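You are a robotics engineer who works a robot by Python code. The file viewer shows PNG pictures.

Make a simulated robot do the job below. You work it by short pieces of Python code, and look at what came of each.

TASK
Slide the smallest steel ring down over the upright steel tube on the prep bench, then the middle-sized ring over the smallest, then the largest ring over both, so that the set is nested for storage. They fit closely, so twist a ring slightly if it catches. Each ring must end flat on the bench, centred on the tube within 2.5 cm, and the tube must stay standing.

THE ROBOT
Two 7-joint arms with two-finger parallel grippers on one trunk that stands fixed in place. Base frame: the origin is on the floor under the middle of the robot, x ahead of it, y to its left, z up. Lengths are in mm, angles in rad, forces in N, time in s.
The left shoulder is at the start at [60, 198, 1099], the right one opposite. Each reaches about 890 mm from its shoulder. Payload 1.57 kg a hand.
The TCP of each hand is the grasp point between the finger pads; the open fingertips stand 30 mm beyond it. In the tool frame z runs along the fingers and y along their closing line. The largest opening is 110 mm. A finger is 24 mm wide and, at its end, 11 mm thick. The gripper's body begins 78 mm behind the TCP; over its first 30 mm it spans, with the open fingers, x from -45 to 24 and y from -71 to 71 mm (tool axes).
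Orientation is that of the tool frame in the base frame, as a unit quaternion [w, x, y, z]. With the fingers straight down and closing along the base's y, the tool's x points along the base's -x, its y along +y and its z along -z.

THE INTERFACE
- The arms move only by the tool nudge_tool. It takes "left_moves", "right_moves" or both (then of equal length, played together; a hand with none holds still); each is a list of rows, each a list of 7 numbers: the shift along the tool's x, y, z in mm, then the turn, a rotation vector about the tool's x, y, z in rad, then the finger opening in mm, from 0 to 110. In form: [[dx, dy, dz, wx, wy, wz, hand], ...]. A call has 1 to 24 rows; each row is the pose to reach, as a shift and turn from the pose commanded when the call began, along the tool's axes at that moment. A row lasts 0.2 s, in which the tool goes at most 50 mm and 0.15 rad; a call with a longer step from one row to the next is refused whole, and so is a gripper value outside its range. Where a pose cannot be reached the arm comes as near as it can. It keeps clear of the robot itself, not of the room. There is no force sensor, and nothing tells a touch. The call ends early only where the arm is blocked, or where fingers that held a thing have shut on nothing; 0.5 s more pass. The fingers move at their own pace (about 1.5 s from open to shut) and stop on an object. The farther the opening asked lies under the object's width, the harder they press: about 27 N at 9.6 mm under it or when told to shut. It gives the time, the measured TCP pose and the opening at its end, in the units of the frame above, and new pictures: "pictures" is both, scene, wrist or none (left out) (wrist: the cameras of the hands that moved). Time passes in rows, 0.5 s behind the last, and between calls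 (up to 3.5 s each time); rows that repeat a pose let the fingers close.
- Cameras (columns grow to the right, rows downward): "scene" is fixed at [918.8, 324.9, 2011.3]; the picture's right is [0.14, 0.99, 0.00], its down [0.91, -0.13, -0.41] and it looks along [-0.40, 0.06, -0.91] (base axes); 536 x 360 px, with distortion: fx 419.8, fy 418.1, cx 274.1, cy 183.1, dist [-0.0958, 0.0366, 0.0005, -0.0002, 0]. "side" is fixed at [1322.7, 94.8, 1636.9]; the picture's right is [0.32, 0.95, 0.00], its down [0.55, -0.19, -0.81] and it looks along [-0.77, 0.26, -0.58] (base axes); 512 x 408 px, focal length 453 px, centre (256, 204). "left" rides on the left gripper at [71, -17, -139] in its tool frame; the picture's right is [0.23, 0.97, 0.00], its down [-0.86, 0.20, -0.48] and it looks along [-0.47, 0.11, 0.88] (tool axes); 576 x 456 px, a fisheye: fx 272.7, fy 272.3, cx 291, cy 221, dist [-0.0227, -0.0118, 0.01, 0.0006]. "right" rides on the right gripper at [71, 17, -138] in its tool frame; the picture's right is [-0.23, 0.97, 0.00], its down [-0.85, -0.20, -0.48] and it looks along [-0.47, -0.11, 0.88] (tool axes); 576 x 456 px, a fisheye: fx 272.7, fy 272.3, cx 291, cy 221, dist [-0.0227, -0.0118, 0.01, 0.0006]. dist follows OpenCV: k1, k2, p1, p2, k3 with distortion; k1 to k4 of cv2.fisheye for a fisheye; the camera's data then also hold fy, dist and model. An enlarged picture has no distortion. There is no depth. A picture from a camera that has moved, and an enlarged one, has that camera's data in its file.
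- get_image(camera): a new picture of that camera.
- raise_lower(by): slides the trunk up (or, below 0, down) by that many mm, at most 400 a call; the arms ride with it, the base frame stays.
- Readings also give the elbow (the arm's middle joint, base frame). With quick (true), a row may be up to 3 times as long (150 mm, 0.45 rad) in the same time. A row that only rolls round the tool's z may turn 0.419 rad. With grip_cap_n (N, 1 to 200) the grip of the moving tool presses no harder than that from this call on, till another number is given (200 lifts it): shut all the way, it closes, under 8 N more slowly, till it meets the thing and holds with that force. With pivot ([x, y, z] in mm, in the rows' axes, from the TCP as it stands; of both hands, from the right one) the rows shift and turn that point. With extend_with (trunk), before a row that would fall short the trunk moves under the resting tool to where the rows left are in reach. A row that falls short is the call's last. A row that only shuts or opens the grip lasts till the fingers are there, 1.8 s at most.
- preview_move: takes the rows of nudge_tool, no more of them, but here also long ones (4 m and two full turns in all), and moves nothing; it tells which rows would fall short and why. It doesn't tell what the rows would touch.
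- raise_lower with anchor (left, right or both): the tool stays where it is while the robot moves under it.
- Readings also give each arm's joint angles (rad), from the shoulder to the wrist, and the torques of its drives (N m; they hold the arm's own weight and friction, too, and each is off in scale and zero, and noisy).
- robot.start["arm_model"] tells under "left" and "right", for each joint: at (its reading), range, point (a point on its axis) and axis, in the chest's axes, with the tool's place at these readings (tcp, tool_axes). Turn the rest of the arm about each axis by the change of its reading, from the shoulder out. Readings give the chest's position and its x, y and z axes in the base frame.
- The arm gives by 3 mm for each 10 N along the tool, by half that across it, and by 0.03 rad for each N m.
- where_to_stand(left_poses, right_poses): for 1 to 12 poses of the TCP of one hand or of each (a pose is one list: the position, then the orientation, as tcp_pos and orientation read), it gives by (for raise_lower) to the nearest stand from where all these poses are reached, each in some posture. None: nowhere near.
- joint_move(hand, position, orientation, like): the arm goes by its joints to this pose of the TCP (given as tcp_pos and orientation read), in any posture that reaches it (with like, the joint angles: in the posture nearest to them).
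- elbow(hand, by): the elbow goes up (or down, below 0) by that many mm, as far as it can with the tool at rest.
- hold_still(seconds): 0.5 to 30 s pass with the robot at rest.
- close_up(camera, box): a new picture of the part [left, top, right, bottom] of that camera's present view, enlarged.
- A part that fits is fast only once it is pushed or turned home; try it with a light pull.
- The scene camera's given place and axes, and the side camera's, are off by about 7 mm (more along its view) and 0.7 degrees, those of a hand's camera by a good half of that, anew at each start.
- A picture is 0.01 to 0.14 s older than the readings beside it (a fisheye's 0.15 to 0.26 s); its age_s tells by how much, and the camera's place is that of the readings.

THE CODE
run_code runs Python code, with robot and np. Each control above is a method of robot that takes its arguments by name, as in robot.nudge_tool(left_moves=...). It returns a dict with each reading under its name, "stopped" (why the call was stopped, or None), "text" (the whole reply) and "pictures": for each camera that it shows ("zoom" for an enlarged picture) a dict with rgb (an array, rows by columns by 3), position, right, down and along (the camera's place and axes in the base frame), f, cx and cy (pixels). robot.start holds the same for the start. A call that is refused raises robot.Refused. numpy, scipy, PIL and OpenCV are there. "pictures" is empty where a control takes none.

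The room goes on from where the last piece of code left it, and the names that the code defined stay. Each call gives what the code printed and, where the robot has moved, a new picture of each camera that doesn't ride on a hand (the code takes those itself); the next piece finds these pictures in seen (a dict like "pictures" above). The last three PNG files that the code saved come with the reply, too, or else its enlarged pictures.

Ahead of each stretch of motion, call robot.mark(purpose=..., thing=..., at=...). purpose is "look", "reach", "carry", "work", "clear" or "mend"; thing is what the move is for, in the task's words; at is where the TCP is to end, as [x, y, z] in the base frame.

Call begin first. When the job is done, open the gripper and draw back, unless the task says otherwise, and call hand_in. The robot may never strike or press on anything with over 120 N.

Request:
begin()

```text
The code runs in /workdir/runs/start0.
time: 0.0
left_tcp_pos: [264.7, 379.3, 1129.8]
left_orientation: [0.0, 0.0, 1.0, 0.0]
left_width: 109.9
left_joint angles: [0.998, -0.574, 0.391, 2.086, -0.072, 1.382, -0.637]
left_joint torques: [0.07, -3.62, 0.55, -6.69, -0.1, 0.01, -0.06]
left_elbow: [-5.0, 177.8, 1402.0]
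right_tcp_pos: [387.2, 51.1, 1131.1]
right_orientation: [-0.001, 0.001, 1.0, 0.0]
right_width: 110.1
right_joint angles: [-0.923, 0.363, -0.169, 1.627, -0.194, 1.401, 0.813]
right_joint torques: [-3.73, -9.01, 1.6, -6.18, 0.02, -0.04, -0.2]
right_elbow: [150.6, -189.6, 1397.5]
trunk travel left (down, up): [-547.0, 43.0]
chest position: [0.8, 0.8, 1098.1]
chest axes: [[1.0, 0.0002, -0.0007], [-0.0002, 1.0, -0.0007], [0.0007, 0.0007, 1.0]]
at 0 s; pictures: scene, side
```

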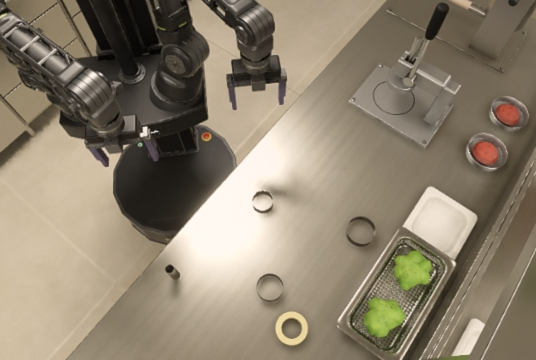

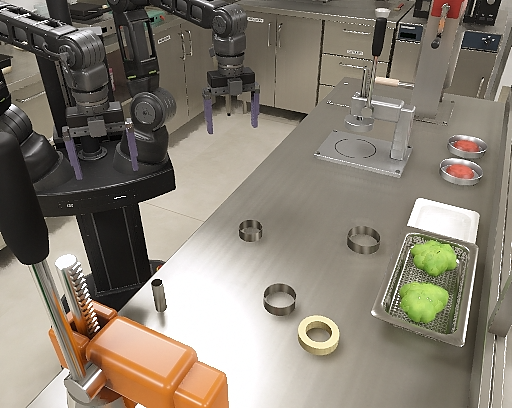

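```python
import json
print(robot.start.keys())
for k,v in robot.start.items():
    if k not in ('pictures',): print(k, v)
for c,p in robot.start['pictures'].items():
    print(c,{k:(v if k!='rgb' else v.shape) for k,v in p.items()})
from PIL import Image
z1=robot.close_up(camera='scene',box=[140,170,400,360])
print({k:(v if k!='rgb' else v.shape) for k,v in z1['pictures']['zoom'].items()})
z2=robot.close_up(camera='side',box=[130,190,400,380])
print({k:(v if k!='rgb' else v.shape) for k,v in z2['pictures']['zoom'].items()})
```

```text
dict_keys(['stopped', 'text', 'time', 'left_tcp_pos', 'left_orientation', 'left_width', 'left_joint angles', 'left_joint torques', 'left_elbow', 'right_tcp_pos', 'right_orientation', 'right_width', 'right_joint angles', 'right_joint torques', 'right_elbow', 'trunk travel left (down, up)', 'chest position', 'chest axes', 'pictures', 'arm_model'])
stopped None
text time: 0.0
left_tcp_pos: [264.7, 379.3, 1129.8]
left_orientation: [0.0, 0.0, 1.0, 0.0]
left_width: 109.9
left_joint angles: [0.998, -0.574, 0.391, 2.086, -0.072, 1.382, -0.637]
left_joint torques: [0.07, -3.62, 0.55, -6.69, -0.1, 0.01, -0.06]
left_elbow: [-5.0, 177.8, 1402.0]
right_tcp_pos: [387.2, 51.1, 1131.1]
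right_orientation: [-0.001, 0.001, 1.0, 0.0]
right_width: 110.1
right_joint angles: [-0.923, 0.363, -0.169, 1.627, -0.194, 1.401, 0.813]
right_joint torques: [-3.73, -9.01, 1.6, -6.18, 0.02, -0.04, -0.2]
right_elbow: [150.6, -189.6, 1397.5]
trunk travel left (down, up): [-547.0, 43.0]
chest position: [0.8, 0.8, 1098.1]
chest axes: [[1.0, 0.0002, -0.0007], [-0.0002, 1.0, -0.0007], [0.0007, 0.0007, 1.0]]
time 0.0
left_tcp_pos [264.7, 379.3, 1129.8]
left_orientation [0.0, 0.0, 1.0, 0.0]
left_width 109.9
left_joint angles [0.998, -0.574, 0.391, 2.086, -0.072, 1.382, -0.637]
left_joint torques [0.07, -3.62, 0.55, -6.69, -0.1, 0.01, -0.06]
left_elbow [-5.0, 177.8, 1402.0]
right_tcp_pos [387.2, 51.1, 1131.1]
right_orientation [-0.001, 0.001, 1.0, 0.0]
right_width 110.1
right_joint angles [-0.923, 0.363, -0.169, 1.627, -0.194, 1.401, 0.813]
right_joint torques [-3.73, -9.01, 1.6, -6.18, 0.02, -0.04, -0.2]
right_elbow [150.6, -189.6, 1397.5]
trunk travel left (down, up) [-547.0, 43.0]
chest position [0.8, 0.8, 1098.1]
chest axes [[1.0, 0.0002, -0.0007], [-0.0002, 1.0, -0.0007], [0.0007, 0.0007, 1.0]]
arm_model {'left': {'at': [0.99763, -0.57439, 0.3906, 2.08602, -0.07121, 1.38178, -0.63635], 'range': [[-2.25147, 2.25147], [-1.46608, 2.05949], [-2.56563, 2.56563], [0.03491, 2.56563], [-2.86234, 2.86234], [-1.41372, 1.41372], [-3.00197, 3.00197]], 'point': [[59.3, 142.8, -150.2], [59.2, 197.7, 0.4], [31.9, 184.6, 87.7], [-5.0, 175.4, 303.0], [83.6, 244.0, 318.3], [263.5, 377.0, 275.7], [263.6, 377.1, 205.7]], 'axis': [[-0.0007, 0.3423, 0.9396], [-0.8401, 0.5095, -0.1862], [0.2953, 0.1416, -0.9449], [-0.6036, 0.7943, -0.0696], [-0.79, -0.5839, 0.1871], [-0.5944, 0.8042, 0.0004], [-0.0005, -0.0008, 1.0]], 'slides': [False, False, False, False, False, False, False], 'tcp': [263.7, 377.2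, 32.7], 'tool_axes': [[-1.0, -0.0001, -0.0005], [-0.0001, 1.0, 0.0008], [0.0005, 0.0008, -1.0]]}, 'right': {'at': [-0.92328, 0.3639, -0.17017, 1.62752, -0.19391, 1.40237, 0.81332], 'range': [[-2.25147, 2.25147], [-1.46608, 2.05949], [-2.56563, 2.56563], [0.03491, 2.56563], [-2.86234, 2.86234], [-1.41372, 1.41372], [-3.00197, 3.00197]], 'point': [[59.3, -144.1, -150.4], [59.2, -199.2, 0.1], [79.0, -204.2, 90.3], [150.1, -190.1, 296.5], [231.8, -113.8, 313.6], [386.1, 49.4, 275.6], [386.1, 49.4, 205.6]], 'axis': [[0.0007, 0.3435, -0.9392], [-0.7978, 0.5664, 0.2066], [0.214, -0.0544, 0.9753], [-0.6909, 0.6975, 0.1905], [0.6774, 0.7165, -0.1667], [-0.7266, 0.687, 0.0004], [0.0004, 0.001, -1.0]], 'slides': [False, False, False, False, False, False, False], 'tcp': [386.2, 49.6, 32.6], 'tool_axes': [[-1.0, -0.0001, -0.0004], [-0.0001, 1.0, 0.001], [0.0004, 0.001, -1.0]]}}
scene {'position': array([ 918.8,  324.9, 2011.3]), 'right': array([0.1383, 0.9904, 0.    ]), 'down': array([ 0.9053, -0.1264, -0.4056]), 'along': array([-0.4017,  0.0561, -0.9141]), 'f': 419.8, 'cx': 274.1, 'cy': 183.1, 'fy': 418.1, 'dist': array([-0.0958,  0.0366,  0.0005, -0.0002,  0.    ]), 'model': 'radial', 'age_s': 0.07, 'rgb': (360, 536, 3)}
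right {'position': array([ 317.6,   67.1, 1269.7]), 'right': array([ 2.278e-01,  9.737e-01, -9.000e-04]), 'down': array([ 0.8548, -0.1995,  0.479 ]), 'along': array([ 0.4663, -0.1099, -0.8778]), 'f': 272.7, 'cx': 291.0, 'cy': 221.0, 'fy': 272.3, 'dist': array([-0.0227, -0.0118,  0.01  ,  0.0006]), 'model': 'fisheye', 'age_s': 0.19, 'rgb': (456, 576, 3)}
left {'position': array([ 194.9,  363.4, 1269.8]), 'right': array([-0.2283,  0.9736, -0.0021]), 'down': array([0.8553, 0.2016, 0.4773]), 'along': array([ 0.4651,  0.1071, -0.8787]), 'f': 272.7, 'cx': 291.0, 'cy': 221.0, 'fy': 272.3, 'dist': array([-0.0227, -0.0118,  0.01  ,  0.0006]), 'model': 'fisheye', 'age_s': 0.185, 'rgb': (456, 576, 3)}
side {'position': array([1322.7,   94.8, 1636.9]), 'right': array([0.3214, 0.9469, 0.    ]), 'down': array([ 0.5531, -0.1877, -0.8117]), 'along': array([-0.7686,  0.2609, -0.5841]), 'f': 453.1, 'cx': 256.0, 'cy': 204.0, 'age_s': 0.097, 'rgb': (408, 512, 3)}
{'position': array([ 918.8,  324.9, 2011.3]), 'right': array([0.1383, 0.9904, 0.    ]), 'down': array([ 0.9053, -0.1264, -0.4056]), 'along': array([-0.4017,  0.0561, -0.9141]), 'f': 768.0, 'cx': 275.6, 'cy': 24.3, 'age_s': 0.07, 'rgb': (357, 536, 3)}
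{'position': array([1322.7,   94.8, 1636.9]), 'right': array([0.3214, 0.9469, 0.    ]), 'down': array([ 0.5531, -0.1877, -0.8117]), 'along': array([-0.7686,  0.2609, -0.5841]), 'f': 859.1, 'cx': 238.9, 'cy': 50.4, 'age_s': 0.097, 'rgb': (408, 512, 3)}
at 0 s; pictures: 002_zoom.png, 003_zoom.png
```

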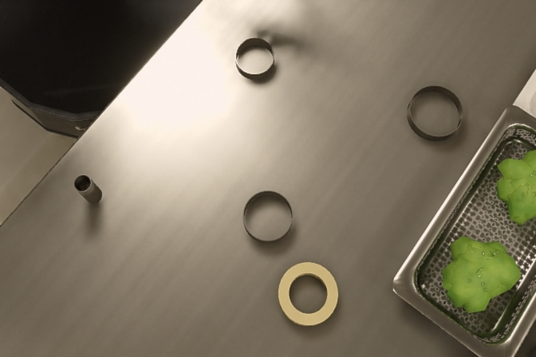

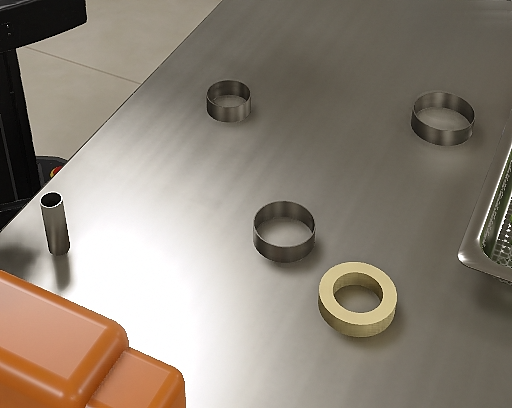

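```python
import cv2
Z={}
sc={'tube':(172,271),'s':(263,201),'m':(270,287),'l':(361,231)}
sd={'tube':(158,295),'s':(250,230),'m':(280,299),'l':(364,239)}
for cam,d in (('scene',sc),('side',sd)):
    for k,(u,v) in d.items():
        if cam=='scene': box=[u-42,v-28,u+42,v+28]
        else: box=[u-40,v-32,u+40,v+32]
        Z[cam,k]=robot.close_up(camera=cam,box=box)['pictures']['zoom']
        p=Z[cam,k];print(cam,k,p['f'],p['cx'],p['cy'],p['rgb'].shape)
def pad(a,h,w):
    o=np.zeros((h,w,3),np.uint8);o[:a.shape[0],:a.shape[1]]=a;return o
for cam,(h,w) in (('scene',(360,536)),('side',(408,512))):
    ims=[pad(Z[cam,k]['rgb'],h,w) for k in sc]
    Image.fromarray(np.vstack([np.hstack(ims[:2]),np.hstack(ims[2:])])).save(cam+'_m.png')
Image.fromarray(np.hstack([robot.start['pictures'][c]['rgb'] for c in ('left','right')])).save('wr.png')
```

```text
scene tube 2584.6 904.8 -371.8 (357, 536, 3)
scene s 2664.0 338.4 64.1 (357, 536, 3)
scene m 2619.7 293.5 -477.2 (357, 536, 3)
scene l 2627.7 -281.1 -125.2 (357, 536, 3)
side tube 2888.3 880.8 -376.1 (408, 512, 3)
side s 2888.3 294.2 38.2 (408, 512, 3)
side m 2888.3 103.0 -401.6 (408, 512, 3)
side l 2888.3 -432.5 -19.1 (408, 512, 3)
at 0 s; pictures: scene_m.png, side_m.png, wr.png
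```

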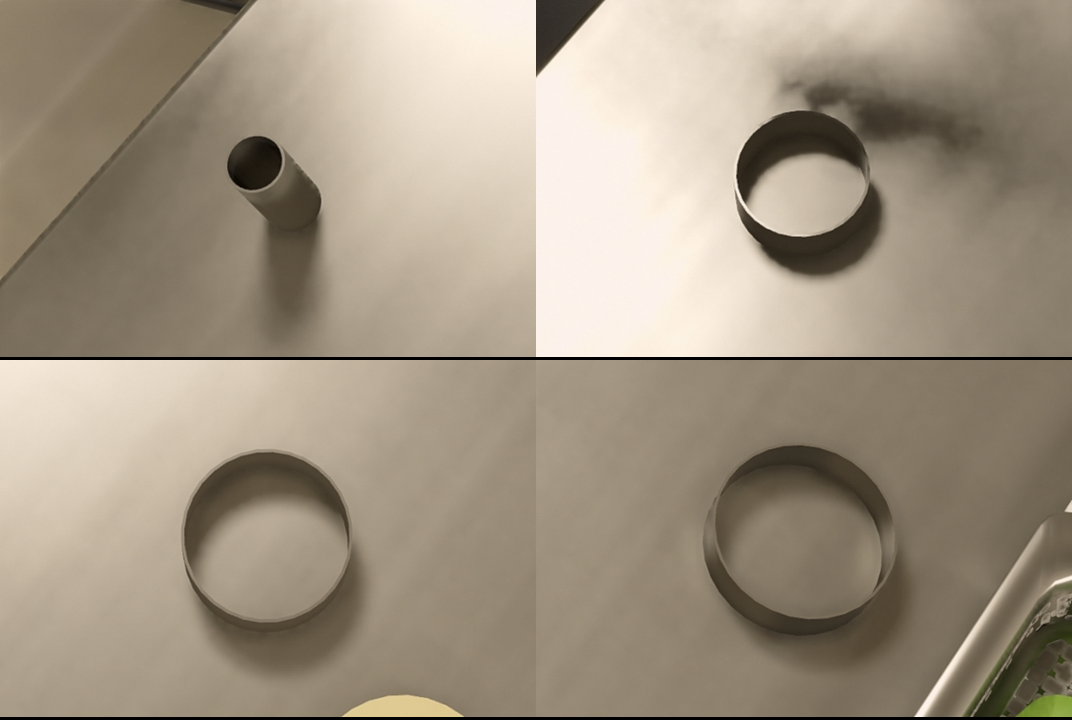

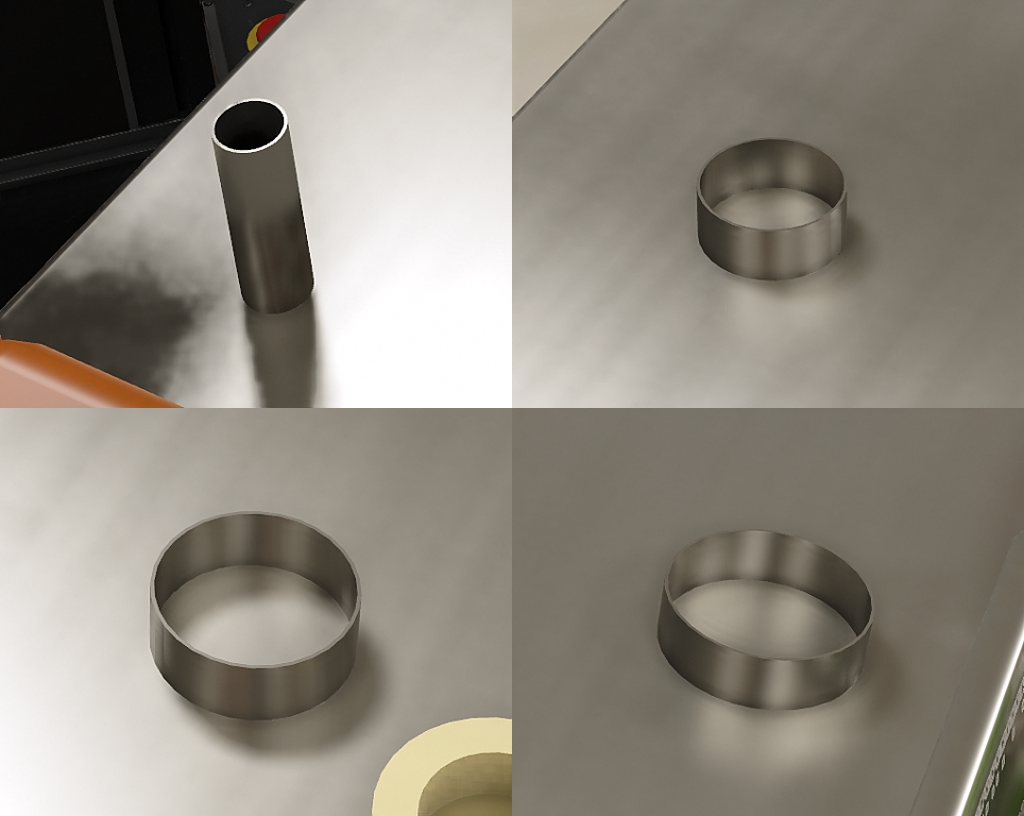

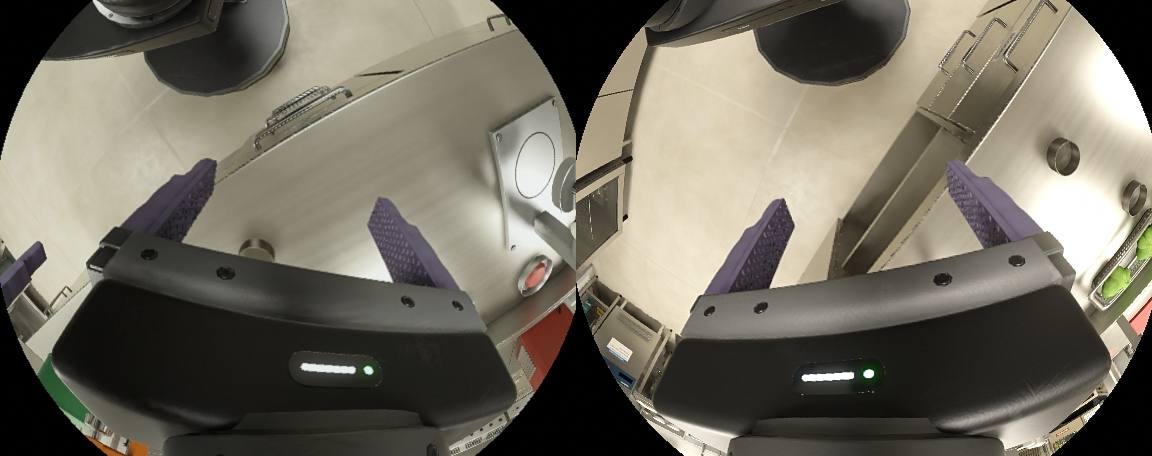

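```python
from scipy.optimize import least_squares
from scipy.spatial.transform import Rotation as Rot
def Rm(p): return np.array([p['right'],p['down'],p['along']])
def proj(p,X):
    X=np.atleast_2d(X); c=(X-p['position'])@Rm(p).T
    m=p.get('model'); fy=p.get('fy',p['f'])
    if m=='fisheye':
        r=np.hypot(c[:,0],c[:,1]); th=np.arctan2(r,c[:,2]); k=p['dist']
        td=th*(1+k[0]*th**2+k[1]*th**4+k[2]*th**6+k[3]*th**8)
        x=c[:,0]/np.maximum(r,1e-9)*td;y=c[:,1]/np.maximum(r,1e-9)*td
    else:
        x=c[:,0]/c[:,2];y=c[:,1]/c[:,2]
        if m=='radial':
            k1,k2,p1,p2,k3=p['dist'];r2=x*x+y*y;g=1+k1*r2+k2*r2**2+k3*r2**3
            x,y=x*g+2*p1*x*y+p2*(r2+2*x*x),y*g+p1*(r2+2*y*y)+2*p2*x*y
    return np.c_[p['cx']+p['f']*x,p['cy']+fy*y]
def ray(p,u,v):
    m=p.get('model'); fy=p.get('fy',p['f'])
    K=np.array([[p['f'],0,p['cx']],[0,fy,p['cy']],[0,0,1]])
    if m=='fisheye': x,y=cv2.fisheye.undistortPoints(np.array([[[u,v]]],float),K,np.array(p['dist'],float))[0,0]
    elif m=='radial': x,y=cv2.undistortPoints(np.array([[[u,v]]],float),K,np.array(p['dist'],float))[0,0]
    else: x,y=(u-p['cx'])/p['f'],(v-p['cy'])/fy
    d=np.array([x,y,1])@Rm(p);return np.array(p['position'],float),d/np.linalg.norm(d)
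def tri(rays):
    A=np.zeros((3,3));b=np.zeros(3)
    for o,d in rays: M=np.eye(3)-np.outer(d,d);A+=M;b+=M@o
    X=np.linalg.solve(A,b);return X,[np.linalg.norm(np.cross(X-o,d)) for o,d in rays]
def onz(p,u,v,z):
    o,d=ray(p,u,v);return o+d*(z-o[2])/d[2]
pk={'tube':((256,164),(250,126),29,38),'s':((266.5,174),(260,184),68,75),'m':((267,176),(255,182),86,106),'l':((270,172),(257,187),92,105)}
np.set_printoptions(precision=2,suppress=True,linewidth=160)
G0={}
for k,(a,b,r1,r2) in pk.items():
    X,e=tri([ray(Z['scene',k],*a),ray(Z['side',k],*b)])
    d1=(X-Z['scene',k]['position'])@Z['scene',k]['along'];d2=(X-Z['side',k]['position'])@Z['side',k]['along']
    print(k,X,e,2*r1*d1/Z['scene',k]['f'],2*r2*d2/Z['side',k]['f']);G0[k]=X
```

```text
tube [ 669.1   108.81 1001.61] [np.float64(5.281469968034883), np.float64(5.281469968034882)] 22.690549503755978 23.078755252989314
s [500.28 356.06 948.29] [np.float64(3.968584753473898), np.float64(3.968584753474006)] 58.27820871453432 57.25656324215992
m [734.87 342.49 951.31] [np.float64(2.687693664574337), np.float64(2.6876936645741756)] 68.53267930264585 67.29873906336232
l [619.59 603.21 945.73] [np.float64(1.577078585129671), np.float64(1.577078585129748)] 77.71461643320937 78.28835142808745
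at 0 s; pictures: none, as the robot has not moved
```

```python
from scipy.ndimage import gaussian_filter, map_coordinates
from scipy.optimize import minimize
def circ(c,r,z,a): return np.c_[c[0]+r*np.cos(a),c[1]+r*np.sin(a),np.full(len(a),z)]
def curves(p,x,y,zt,r,h,w,n=120):
    a0=np.arctan2(p['position'][1]-y,p['position'][0]-x)
    full=np.linspace(0,2*np.pi,n,endpoint=False)+a0
    near=a0+np.linspace(-1.35,1.35,n//2)
    out=[('to',r,zt,full),('ti',r-w,zt,full),('bo',r,zt-h,near)]
    if r>20: out.append(('bi',r-w,zt-h,a0+np.pi+np.linspace(-0.9,0.9,n//3)))
    return out
def grads(p,s=1.0):
    key=('g',s)
    if key not in p:
        g=np.sqrt(p['rgb'].astype(float).mean(2))
        p[key]=(gaussian_filter(g,s,order=(0,1)),gaussian_filter(g,s,order=(1,0)))
    return p[key]
def score(p,par,s):
    gx,gy=grads(p,s);tot=0
    for nm,r,z,a in curves(p,*par):
        u=proj(p,circ(par,r,z,a));t=proj(p,circ(par,r,z,a+1e-3))-u;t/=np.linalg.norm(t,axis=1)[:,None]
        g=map_coordinates(gx,[u[:,1],u[:,0]],order=1)*t[:,1]-map_coordinates(gy,[u[:,1],u[:,0]],order=1)*t[:,0]
        tot+=np.sqrt(np.abs(g)+0.01).sum()
    return tot
def overlay(p,pars,k=2,box=None):
    im=cv2.resize(p['rgb'],None,fx=k,fy=k,interpolation=cv2.INTER_CUBIC)
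    for par in pars:
        for nm,r,z,a in curves(p,*par,n=60):
            for u in proj(p,circ(par,r,z,a)):
                cv2.circle(im,(int(round((u[0]+.5)*k-.5)),int(round((u[1]+.5)*k-.5))),1,(255,0,0) if nm[1]=='o' else (0,255,0),-1)
    if box: im=im[box[1]*k:box[3]*k,box[0]*k:box[2]*k]
    return im
init={'tube':(11.4,80),'s':(28.8,27),'m':(34,27),'l':(39,27)}
F={}
for cam in ('scene','side'):
    ims=[]
    for k in sc:
        p=Z[cam,k];zt=G0[k][2] if k=='tube' else 948.
        c=onz(p,*pk[k][0 if cam=='scene' else 1],zt)
        best=None
        for hh in (-4,0,4):
            v=np.array([c[0],c[1],init[k][0],init[k][1]+hh,1.3])
            for s in (2,1.0):
                res=minimize(lambda v:-score(p,(v[0],v[1],zt,v[2],v[3],np.clip(v[4],1.0,2.5) if s<2 else 1.3),s),v,method='Nelder-Mead',options=dict(initial_simplex=np.vstack([v,v+np.diag([.7,.7,.7,2,.3])]),xatol=.01,fatol=.001));v=res.x
            if best is None or res.fun<best.fun: best=res
        v=best.x;F[cam,k]=(v[0],v[1],zt,v[2],v[3],np.clip(v[4],1,2.5));print(cam,k,np.array(F[cam,k]))
        ims.append(overlay(p,[F[cam,k]],2,[130,70,390,330]))
    Image.fromarray(np.vstack([np.hstack(ims[:2]),np.hstack(ims[2:])])).save(cam+'_m.png')
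```

```text
scene tube [ 666.44  102.88 1001.61   11.03   73.78    1.  ]
scene s [498.03 352.57 948.    29.29  48.37   1.  ]
scene m [732.33 339.89 948.    34.15  27.75   1.19]
scene l [618.64 600.69 948.    38.64  24.68   1.  ]
side tube [ 671.45  113.33 1001.61   11.5    93.69    1.2 ]
side s [501.71 359.37 948.    28.47  24.02   1.  ]
side m [732.2  346.56 948.    33.54  24.13   1.18]
side l [621.3  603.57 948.    38.13  24.11   1.  ]
at 0 s; pictures: scene_m.png, side_m.png
```

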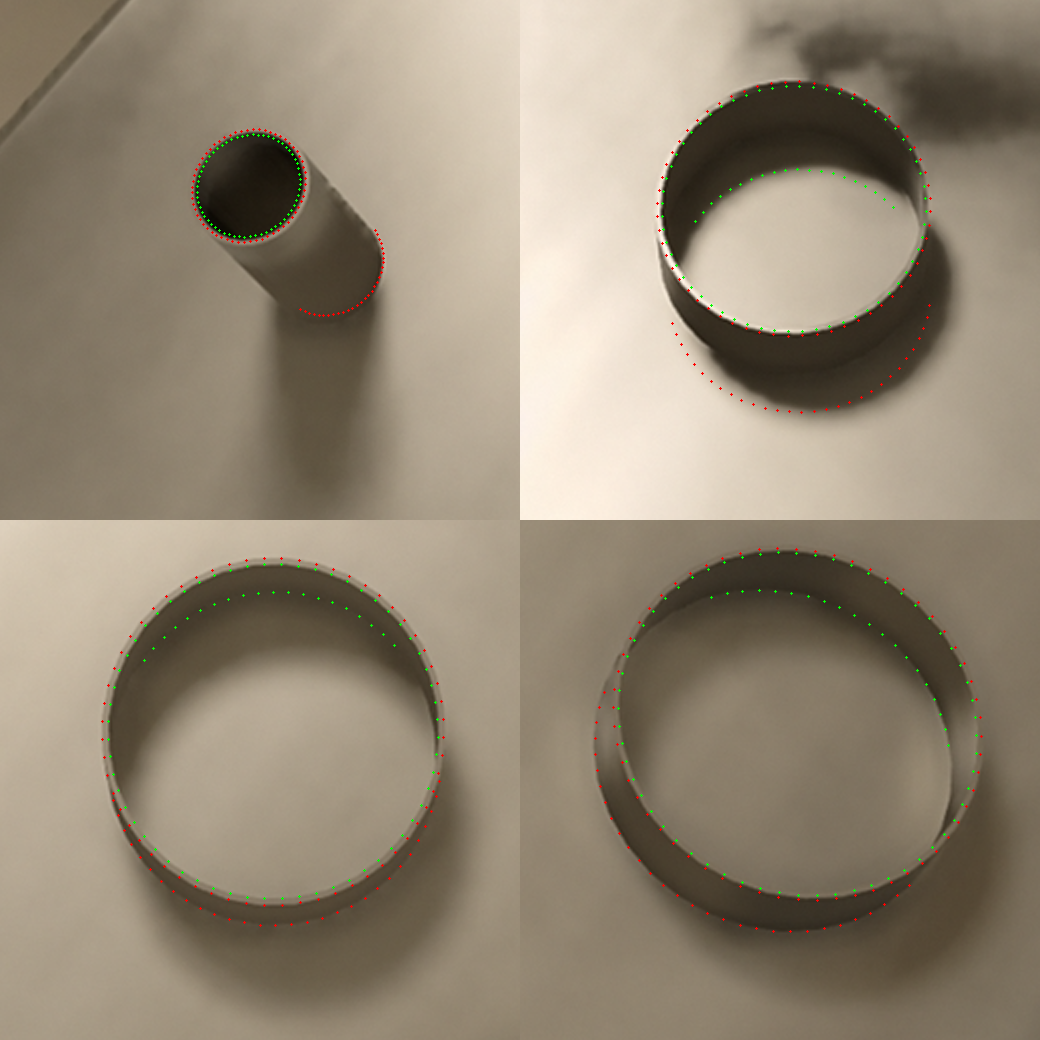

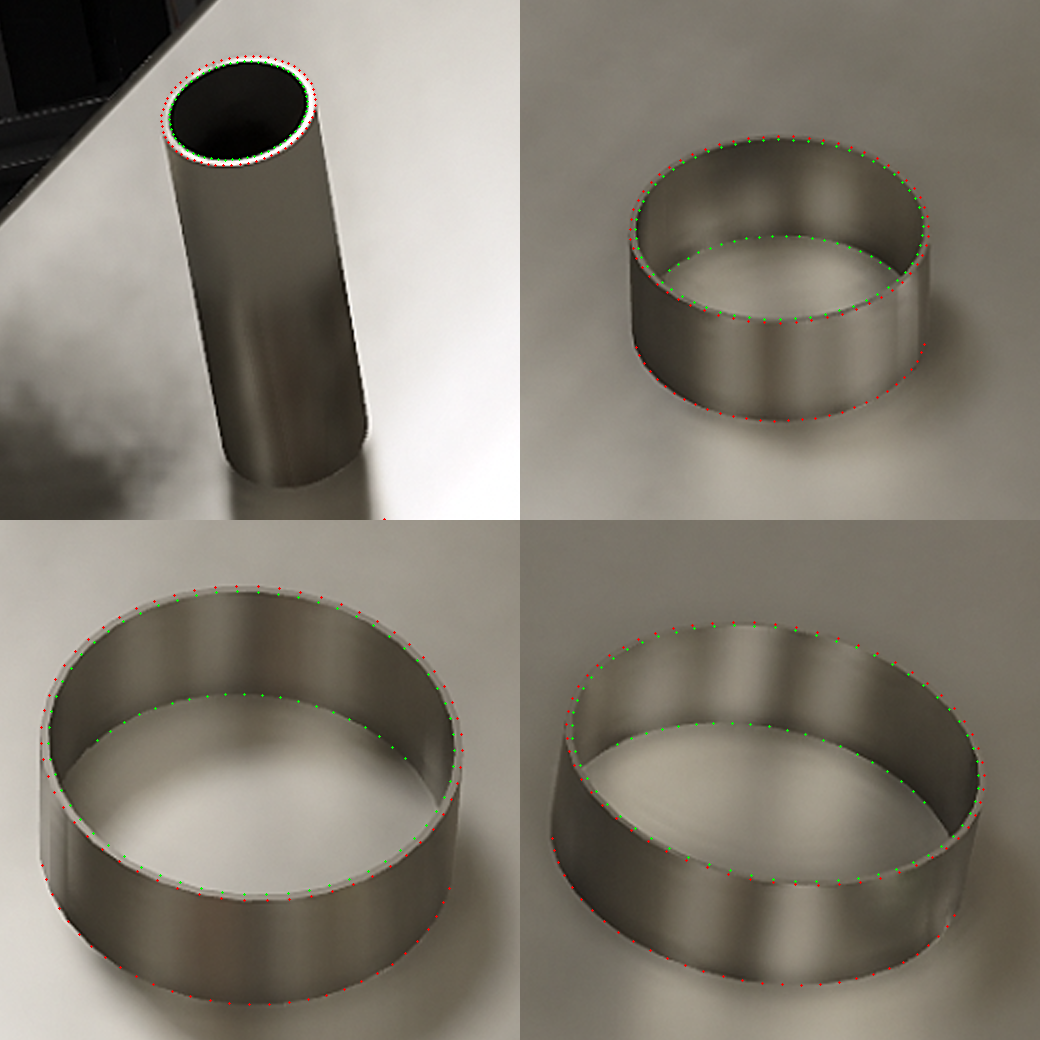

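```python
from scipy.spatial.transform import Slerp
R0=Rot.from_matrix(np.diag([-1.,1,-1]))
def ori(yaw,tilt): return Rot.from_euler('z',yaw,degrees=True)*Rot.from_euler('y',-tilt,degrees=True)*R0
def q2R(q): return Rot.from_quat([q[1],q[2],q[3],q[0]])
def R2q(R): q=R.as_quat();return [q[3],q[0],q[1],q[2]]
last=robot.start
def pose(h='left',r=None):
    r=r or last;return np.array(r[h+'_tcp_pos'],float),q2R(r[h+'_orientation'])
def row(P,R,w,h='left',ref=None):
    p0,r0=ref or pose(h);return [float(x) for x in list(r0.inv().apply(np.array(P,float)-p0))+list((r0.inv()*R).as_rotvec())+[w]]
for tilt in (15,20,25):
    seq=[([495,356,1030],10),([495,356,955],10),([495,356,1070],10),([664,110,1070],-15),([664,110,955],-15),([664,110,1070],-15),([728,342,1050],12),([728,342,955],12),([728,342,1070],12),([664,110,1070],-15),([615,598,1050],36),([615,598,955],36)]
    r=robot.preview_move(left_moves=[row(P,ori(y,tilt),90) for P,y in seq])
    print(tilt,r['text'])
    print(robot.where_to_stand(left_poses=[list(P)+R2q(ori(y,tilt)) for P,y in seq])['text'])
```

```text
15 left hand would fall short: row 9 (row 9: joint 6 at its end (1 is at the shoulder); short by 19.0 mm and 0.0 rad; another posture of the arm reaches the last pose; with extend_with the robot looks for a place from which the rows are in reach)
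by: None
20 every row is in reach
by: None
25 every row is in reach
by: 0.0
at 0 s; pictures: scene, side
```

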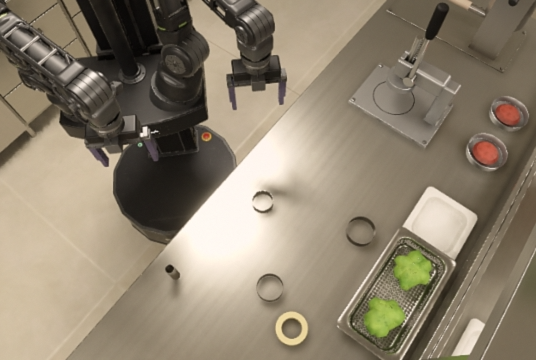

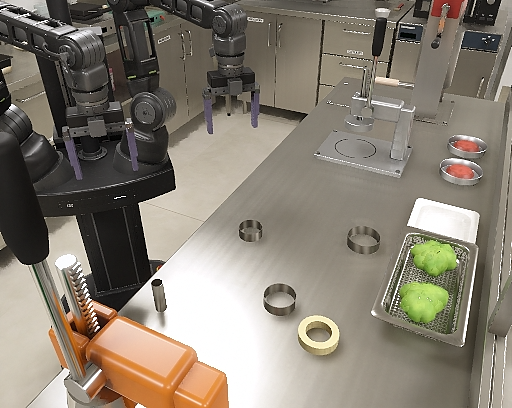

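```python
T=25
seq=[([491,357,1030],-10),([491,357,958],-10),([491,357,1060],-10),([663,116,1070],-50),([663,116,958],-50),([663,116,1070],-50),([724,343,1030],-5),([724,343,958],-5),([724,343,1050],-5),([663,116,1070],-50),([611,598,1050],25),([611,598,958],25)]
r=robot.preview_move(left_moves=[row(P,ori(y,T),90) for P,y in seq]);print({k:v for k,v in r.items() if k!='pictures'})
print(robot.where_to_stand(left_poses=[list(P)+R2q(ori(y,T)) for P,y in seq])['text'])
def zoom(cam,box): return robot.close_up(camera=cam,box=[int(round(b)) for b in box])['pictures']['zoom']
Z['left0','s']=zoom('left',[209,212,305,288])
Z['right0','s']=zoom('right',[439,118,535,194])
Z['left0','f']=zoom('left',[140,80,440,318])
for k in (('left0','s'),('right0','s'),('left0','f')): print({a:b for a,b in Z[k].items() if a!='rgb'})
Image.fromarray(np.hstack([overlay(Z[c,'s'],[(500,356,948,28.7,24,1.2)],1) for c in ('left0','right0')])).save('a.png')
Image.fromarray(Z['left0','f']['rgb']).save('b.png')
Z['side','lg0']=zoom('side',[180,60,280,140]);Z['scene','lg0']=zoom('scene',[205,50,310,120])
Image.fromarray(np.hstack([pad(Z[c,'lg0']['rgb'],408,536) for c in ('side','scene')])).save('c.png')
```

```text
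{'stopped': None, 'text': 'every row is in reach', 'every row is in reach': ''}
by: 0.0
{'position': array([ 194.9,  363.4, 1269.8]), 'right': array([-0.23,  0.97, -0.  ]), 'down': array([0.86, 0.2 , 0.48]), 'along': array([ 0.47,  0.11, -0.88]), 'f': 1553.0, 'cx': 494.1, 'cy': 112.2, 'age_s': 0.185}
{'position': array([ 317.6,   67.1, 1269.7]), 'right': array([ 0.23,  0.97, -0.  ]), 'down': array([ 0.85, -0.2 ,  0.48]), 'along': array([ 0.47, -0.11, -0.88]), 'f': 713.2, 'cx': -436.4, 'cy': 541.6, 'age_s': 0.19}
{'position': array([ 194.9,  363.4, 1269.8]), 'right': array([-0.23,  0.97, -0.  ]), 'down': array([0.86, 0.2 , 0.48]), 'along': array([ 0.47,  0.11, -0.88]), 'f': 410.2, 'cx': 290.3, 'cy': 336.5, 'age_s': 0.185}
at 0 s; pictures: scene, side, a.png, b.png, c.png
```

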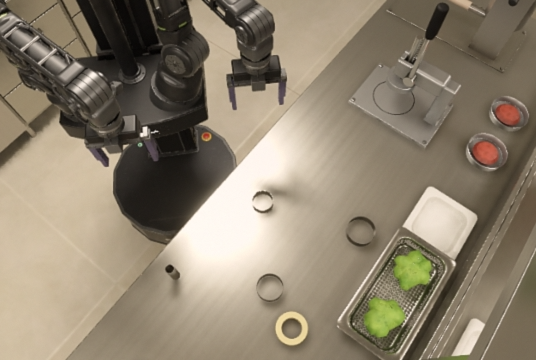

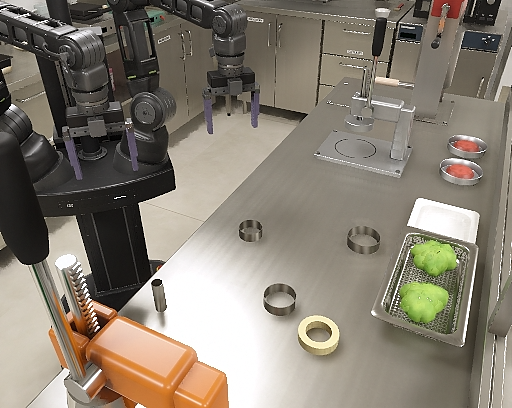

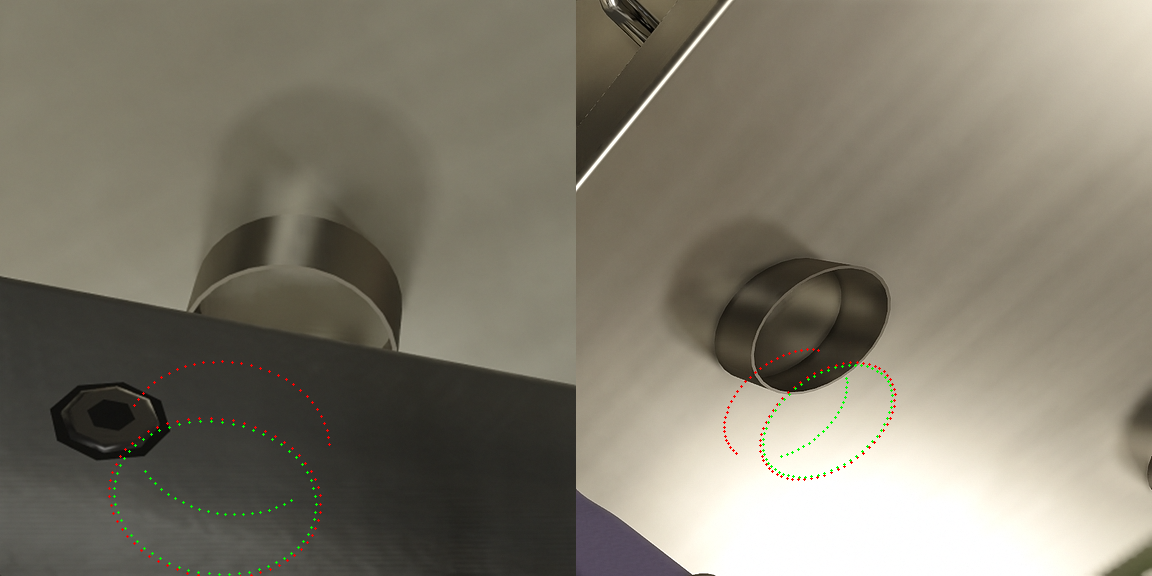

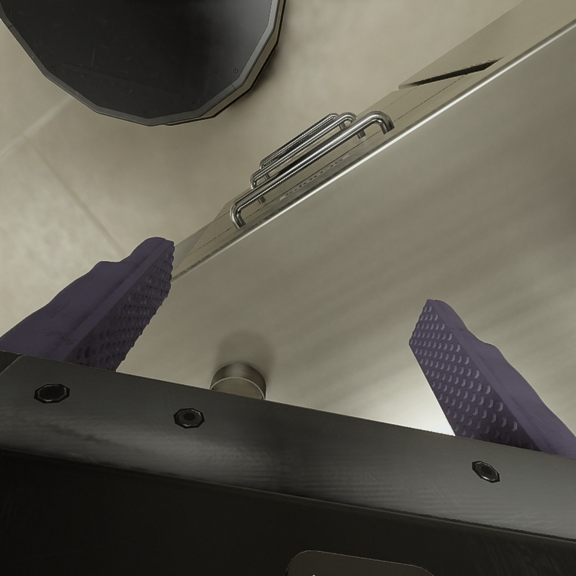

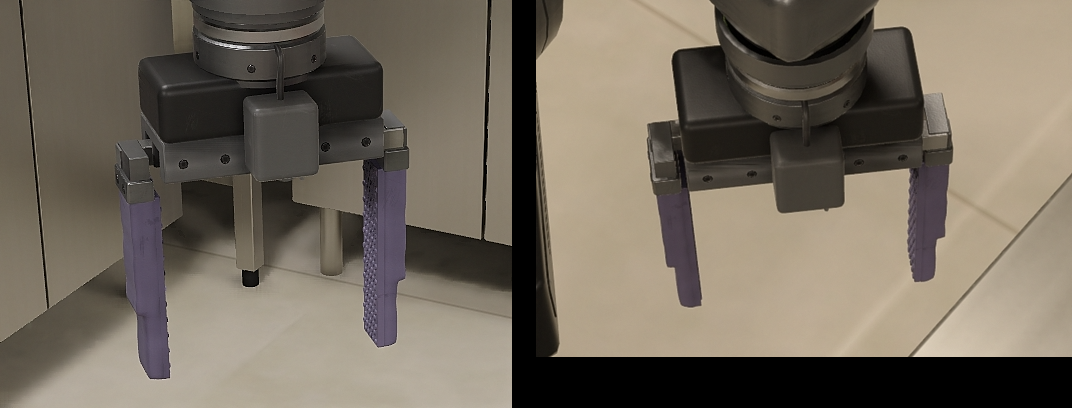

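```python
rs=[ray(Z['left0','s'],292,340),ray(Z['right0','s'],245,329),ray(Z['scene','s'],*pk['s'][0]),ray(Z['side','s'],*pk['s'][1])]
print(tri(rs[:2]));print(tri(rs))
S=robot.start['pictures']
print(tri([ray(S['left'],257,258),ray(S['right'],1066-576,157)]))
for c in ('side','scene'):
    p=Z[c,'lg0'];print(c,proj(p,[[264.7+12,379.3-55,1099.8],[264.7+12,379.3-66,1099.8],[264.7+12,379.3+55,1099.8],[264.7+12,379.3+66,1099.8]]))
p=Z['left0','f'];print(proj(p,[[264.7+sx,379.3+sy,1099.8] for sx in (-12,12) for sy in (-55,55)]))
Z['side','rg0']=zoom('side',[48,105,156,191]);Z['scene','rg0']=zoom('scene',[70,105,175,175])
for c in ('side','scene'):
    p=Z[c,'rg0'];print(c,proj(p,[[387.2+12,51.1+sy,1101.1] for sy in (-55,-66,55,66)]))
Image.fromarray(np.hstack([pad(Z[c,'rg0']['rgb'],408,536) for c in ('side','scene')])).save('c.png')
Z['right0','l']=zoom('right',[525,170,575,226])
Image.fromarray(Z['right0','l']['rgb']).save('b.png')
```

```text
(array([463.97, 367.89, 919.98]), [np.float64(0.5560607680824688), np.float64(0.5560607680823476)])
(array([471.72, 365.6 , 915.01]), [np.float64(4.259304216376438), np.float64(8.20820922586843), np.float64(17.50448512016581), np.float64(7.428573654788742)])
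(array([464.32, 368.8 , 912.44]), [np.float64(0.44710905393429917), np.float64(0.44710905393433364)])
side [[155.35 370.11]
 [134.29 373.28]
 [360.42 339.22]
 [380.39 336.22]]
scene [[180.41 268.16]
 [159.44 270.6 ]
 [388.82 243.97]
 [409.53 241.56]]
[[168.95 242.13]
 [415.66 297.65]
 [164.07 293.83]
 [396.96 343.05]]
side [[145.36 345.95]
 [120.43 350.05]
 [386.99 306.17]
 [410.41 302.32]]
scene [[224.62 275.59]
 [202.23 278.31]
 [447.08 248.53]
 [469.17 245.84]]
at 0 s; pictures: c.png, b.png
```

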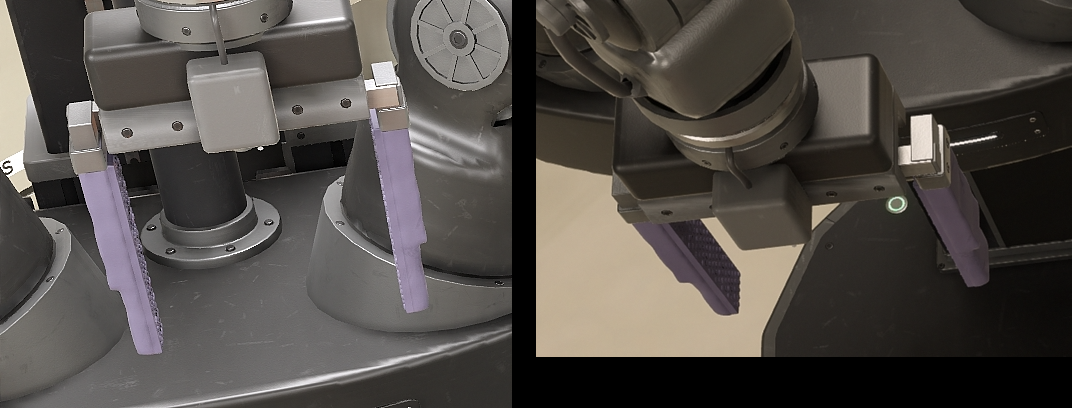

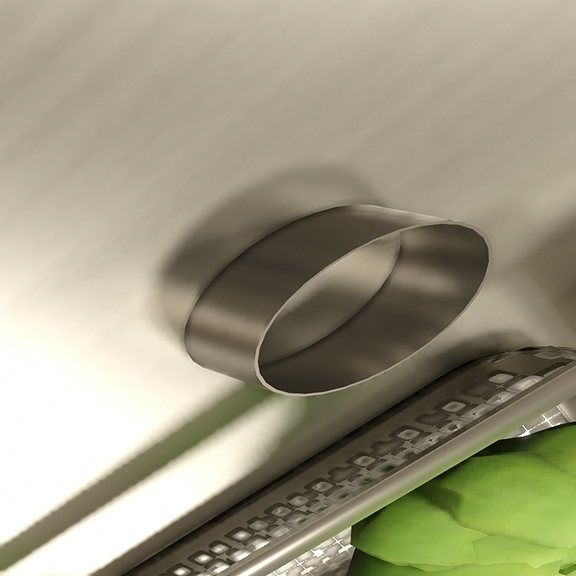

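```python
def corr(p,d):
    q=dict(p);M=Rm(p)
    q['position']=np.array(p['position'])+M.T@d[:3]
    M2=Rot.from_rotvec(d[3:6]).as_matrix().T@M
    q['right'],q['down'],q['along']=M2;return q
def fit1(p,uv,zt,r,h,w=1.25,fixh=False,ss=(2,1.0)):
    c=onz(p,*uv,zt);v=np.array([c[0],c[1],r,h])
    for s in ss:
        res=minimize(lambda v:-score(p,(v[0],v[1],zt,v[2],h if fixh else v[3],w),s),v,method='Nelder-Mead',options=dict(initial_simplex=np.vstack([v,v+np.diag([.5,.5,.5,1])]),xatol=.01,fatol=.001));v=res.x
    return (v[0],v[1],zt,v[2],h if fixh else v[3],w)
F['right0','s']=fit1(Z['right0','s'],(245,329),920,30,25);F['right0','l']=fit1(Z['right0','l'],(374,308),920,40,25)
print(F['right0','s'],F['right0','l'])
obs=[] # cam, pic, name or xyz, uv, sigma px
for cam in ('scene','side'):
    for k in sc: obs.append((cam,Z[cam,k],k,proj(Z[cam,k],F[cam,k][:3])[0],1.0))
obs.append(('right',Z['right0','s'],'s',proj(Z['right0','s'],F['right0','s'][:3])[0],1.0))
obs.append(('right',Z['right0','l'],'l',proj(Z['right0','l'],F['right0','l'][:3])[0],4.0))
obs.append(('left',Z['left0','s'],'s',(292,340),4.0))
for cam,key,c,uvs in (('side','lg0',[275.7,379.3,1099.8],[(158,379),(386,346)]),('scene','lg0',[275.7,379.3,1099.8],[(154,306),(389,281)]),('side','rg0',[398.2,51.1,1101.1],[(149,353),(416,311)]),('scene','rg0',[398.2,51.1,1101.1],[(191,314),(442,285)])):
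    for sy,uv in zip((-60.5,60.5),uvs): obs.append((cam,Z[cam,key],np.array(c)+[0,sy,0],uv,3.0))
cams=['scene','side','left','right'];names=list(sc)
sig={'scene':[7,7,12,.012,.012,.012],'side':[7,7,12,.012,.012,.012],'left':[3,3,4,.006,.006,.006],'right':[3,3,4,.006,.006,.006]}
def unpack(v):
    D={c:v[6*i:6*i+6]*sig[c] for i,c in enumerate(cams)}
    X={k:np.array([v[24+2*i],v[25+2*i],v[33] if k=='tube' else v[32]]) for i,k in enumerate(names)}
    return D,X
def resid(v):
    D,X=unpack(v);o=list(v[:24])
    for cam,p,k,uv,s in obs: o+=list((proj(corr(p,D[cam]),X[k] if isinstance(k,str) else k)[0]-uv)/s)
    return np.array(o)
v0=np.r_[np.zeros(24),np.concatenate([G0[k][:2] for k in names]),930,980]
res=least_squares(resid,v0);D,X=unpack(res.x)
print(res.fun);print(X);print(np.sqrt(np.diag(np.linalg.inv(res.jac.T@res.jac)))[24:])
for k in names:
    p=corr(Z['side',k],D['side']);print(k,np.array(fit1(p,proj(p,X[k])[0],X[k][2],{'tube':12,'s':30,'m':35,'l':40}[k],78 if k=='tube' else 25)))
```

```text
(np.float64(465.8977175397156), np.float64(367.85145052764517), 920, np.float64(30.40139691714348), np.float64(25.630484161330358), 1.25) (np.float64(590.3157254404343), np.float64(626.2567029393497), 920, np.float64(40.52641296953507), np.float64(25.474008966202547), 1.25)
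[ 0.1  -0.71  0.71  1.31  0.49 -0.27 -0.47 -0.06 -0.09  0.26 -0.29 -0.17 -0.68  0.32 -0.18 -0.29 -0.6   0.05  0.09 -0.13  0.04  0.12 -0.28  0.14  0.18  0.05
 -0.37 -0.18 -0.03 -0.15  0.29  0.16 -0.15 -0.03  0.37  0.17  0.05  0.15 -0.25 -0.21  0.06 -0.07 -0.18  0.18 -0.25  0.12  0.64  0.05 -0.38 -0.13  0.77  0.41
 -0.73  0.18  0.27  0.05 -0.55 -0.32  0.36 -0.13 -0.72 -0.19]
{'tube': array([637.9 , 108.58, 974.53]), 's': array([464.09, 364.2 , 923.3 ]), 'm': array([704.75, 351.43, 923.3 ]), 'l': array([587.53, 618.74, 923.3 ])}
[1.45 1.05 1.44 0.99 1.4  1.38 1.66 1.86 1.81 1.82]
tube [638.74 108.58 974.53  11.52  74.86   1.25]
s [463.82 364.24 923.3   29.89  24.95   1.25]
m [704.66 351.43 923.3   34.95  25.03   1.25]
l [587.68 618.76 923.3   39.87  24.92   1.25]
at 0 s; pictures: none, as the robot has not moved
```

```python
ZB=899.
from scipy.special import comb
def bez(Ps,t):
    n=len(Ps)-1;t=np.asarray(t)[:,None];return sum(comb(n,i)*t**i*(1-t)**(n-i)*np.array(P,float) for i,P in enumerate(Ps))
def blend(pts,rad=40):
    pts=[np.array(p,float) for p in pts];out=[pts[0][None]]
    for i in range(1,len(pts)-1):
        a,b,c=pts[i-1:i+2];la=np.linalg.norm(a-b);lc=np.linalg.norm(c-b)
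        r=rad[i-1] if np.ndim(rad) else rad
        ra=min(r,la*(0.9 if i==1 else .5));rc=min(r,lc*(0.9 if i==len(pts)-2 else .5))
        out.append(bez([b+(a-b)/la*ra,b,b+(c-b)/lc*rc],np.linspace(0,1,30)))
    out.append(pts[-1][None]);P=np.vstack(out);s=np.r_[0,np.cumsum(np.linalg.norm(np.diff(P,axis=0),axis=1))]
    return P,s
def ss(t): t=np.clip(t,0,1);return t*t*(3-2*t)
def plan(pts,R1,w1,w0=None,step=42,rad=40,rwin=(0,1),wwin=(0,1),nmin=3):
    p0,r0=pose();P,s=blend([p0]+list(pts),rad);L=s[-1];w0=w1 if w0 is None else w0
    sl=Slerp([0,1],Rot.concatenate([r0,R1]))
    for n in range(nmin,25):
        t=(np.arange(n)+.5)/n;v=np.minimum(1,np.minimum(t,1-t)/0.25);f=np.cumsum(v)/v.sum()
        Q=np.c_[[np.interp(f*L,s,P[:,j]) for j in range(3)]].T
        Rs=sl(np.clip((f-rwin[0])/(rwin[1]-rwin[0]),0,1))
        ang=max([(r0.inv()*Rs[0]).magnitude()]+[(Rs[i].inv()*Rs[i+1]).magnitude() for i in range(n-1)])
        if np.max(np.diff(np.r_[0,f]))*L<=step and ang<0.135: break
    return [row(Q[i],Rs[i],float(w0+(w1-w0)*np.clip((f[i]-wwin[0])/(wwin[1]-wwin[0]),0,1))) for i in range(n)],Q
def run(rows,**kw):
    global last
    last=robot.nudge_tool(left_moves=rows,**kw)
    print('rows',len(rows),'stopped',last['stopped']);print('\n'.join(l for l in last['text'].split('\n') if not l.startswith('right_') or 'tcp' in l))
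    return last
def tcp_for(c,yaw,dz=0):
    d=np.array([np.cos(np.radians(yaw)),np.sin(np.radians(yaw))]);return np.r_[np.array(c[:2])-9*d,ZB+36.2+dz]
Rg=ori(-10,T);Pg=tcp_for(X['s'],-10);Ph=Pg-70*Rg.apply([0,0,1])
rows,Q=plan([Ph],Rg,88,110)
print(Q,robot.preview_move(left_moves=rows)['text'])
robot.mark(purpose='reach',thing='smallest steel ring',at=[float(x) for x in Pg])
r=run(rows,pictures='wrist');W={'s_h':r}
Image.fromarray(r['pictures']['left']['rgb']).save('a.png')
```

```text
[[ 273.42  378.85 1122.71]
 [ 299.6   377.48 1101.44]
 [ 330.13  375.9  1076.63]
 [ 360.66  374.31 1051.81]
 [ 391.2   372.72 1027.  ]
 [ 417.37  371.36 1005.73]
 [ 426.09  370.9   998.64]] every row is in reach
rows 7 stopped None
time: 2.5
left_tcp_pos: [426.3, 369.8, 1000.7]
left_orientation: [0.212, 0.083, 0.974, -0.018]
left_width: 88.7
left_joint angles: [0.857, -0.173, 0.356, 2.236, 0.07, 0.569, -0.787]
left_joint torques: [-0.98, -7.51, 1.76, -6.01, 0.13, -0.34, 0.0]
left_elbow: [56.6, 283.4, 1400.6]
right_tcp_pos: [387.6, 51.0, 1131.0]
left joints allow a turn about the tool's z of: [2.269, -4.712]
trunk travel left (down, up): [-547.0, 43.0]
chest position: [1.0, 1.0, 1098.1]
chest axes: [[1.0, 0.0, -0.0009], [0.0, 1.0, -0.0008], [0.0009, 0.0008, 1.0]]
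at 3 s; pictures: scene, side, a.png
```

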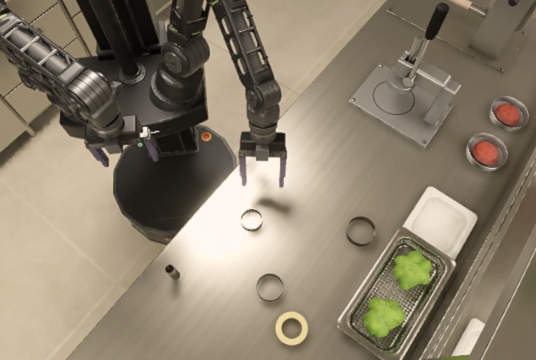

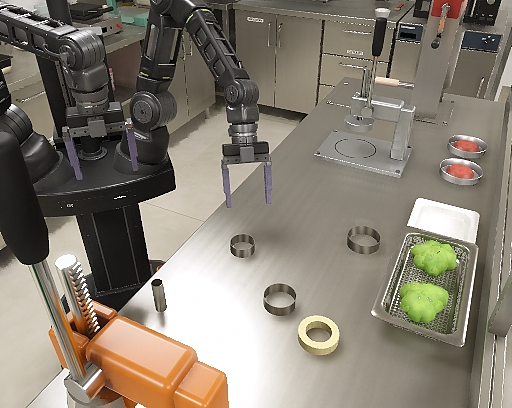

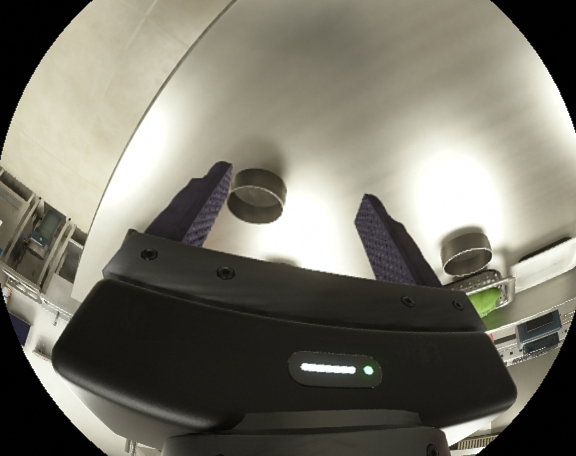

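```python
RAD={'tube':11.5,'s':30.,'m':35.,'l':40.};HH={'tube':75.,'s':25.,'m':25.,'l':25.}
def zoom_at(cam,Xc,half,full=None):
    p=full or (robot.get_image(camera=cam)['pictures'][cam])
    pc=corr(p,D[cam]);u=proj(pc,Xc)[0]
    d=np.linalg.norm(np.array(Xc)-p['position']);hp=half*p['f']/d
    H,Wd=p['rgb'].shape[:2];hx=hp*(Wd/H if cam in('scene','side') else 1)
    return zoom(cam,[max(0,u[0]-hx),max(0,u[1]-hp),min(Wd,u[0]+hx),min(H,u[1]+hp)])
s_new=onz(corr(seen['side'],D['side']),242,242,ZB+25);print(s_new,onz(corr(seen['scene'],D['scene']),251,219,ZB+25))
ims=[]
for cam,k,c in (('scene','s1',s_new),('side','s1',s_new),('left','s1',s_new),('left','l1',X['l'])):
    p=Z[cam,k]=zoom_at(cam,c-[0,0,10],65);pc=corr(p,D[cam])
    F[cam,k]=fit1(pc,proj(pc,c)[0],ZB+25,RAD[k[0]],25,fixh=cam=='scene',ss=(4,2,1.0));print(cam,k,np.array(F[cam,k]),p['position'])
    ims.append(pad(overlay(pc,[F[cam,k]],1),576,576))
Image.fromarray(np.vstack([np.hstack(ims[:2])[:410],np.hstack(ims[2:])])).save('a.png')
Z['side','lg1']=zoom_at('side',pose()[0],85);Z['scene','lg1']=zoom_at('scene',pose()[0],85)
Image.fromarray(np.hstack([pad(Z[c,'lg1']['rgb'],408,536) for c in ('side','scene')])).save('c.png')
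P,R=pose()
for c in ('side','scene'): print(proj(corr(Z[c,'lg1'],D[c]),P+R.apply([[-11,sy*(88.7/2+5.5),30] for sy in (-1,1)])))
print(robot.get_image(camera='side')['text'])
```

```text
[514.68 325.98 924.  ] [515.35 325.37 924.  ]
scene s1 [514.03 326.94 924.    29.93  25.     1.25] [ 918.8  324.9 2011.3]
side s1 [514.3  327.01 924.    29.92  24.94   1.25] [1322.7   94.8 1636.9]
left s1 [516.66 326.06 924.    30.62  25.41   1.25] [ 302.7  375.2 1096.8]
left l1 [593.12 624.4  924.    40.71  25.38   1.25] [ 302.7  375.2 1096.8]
[[146.46 291.27]
 [384.2  269.77]]
[[164.08 236.86]
 [369.85 243.38]]
taken
at 3 s; pictures: a.png, c.png
```

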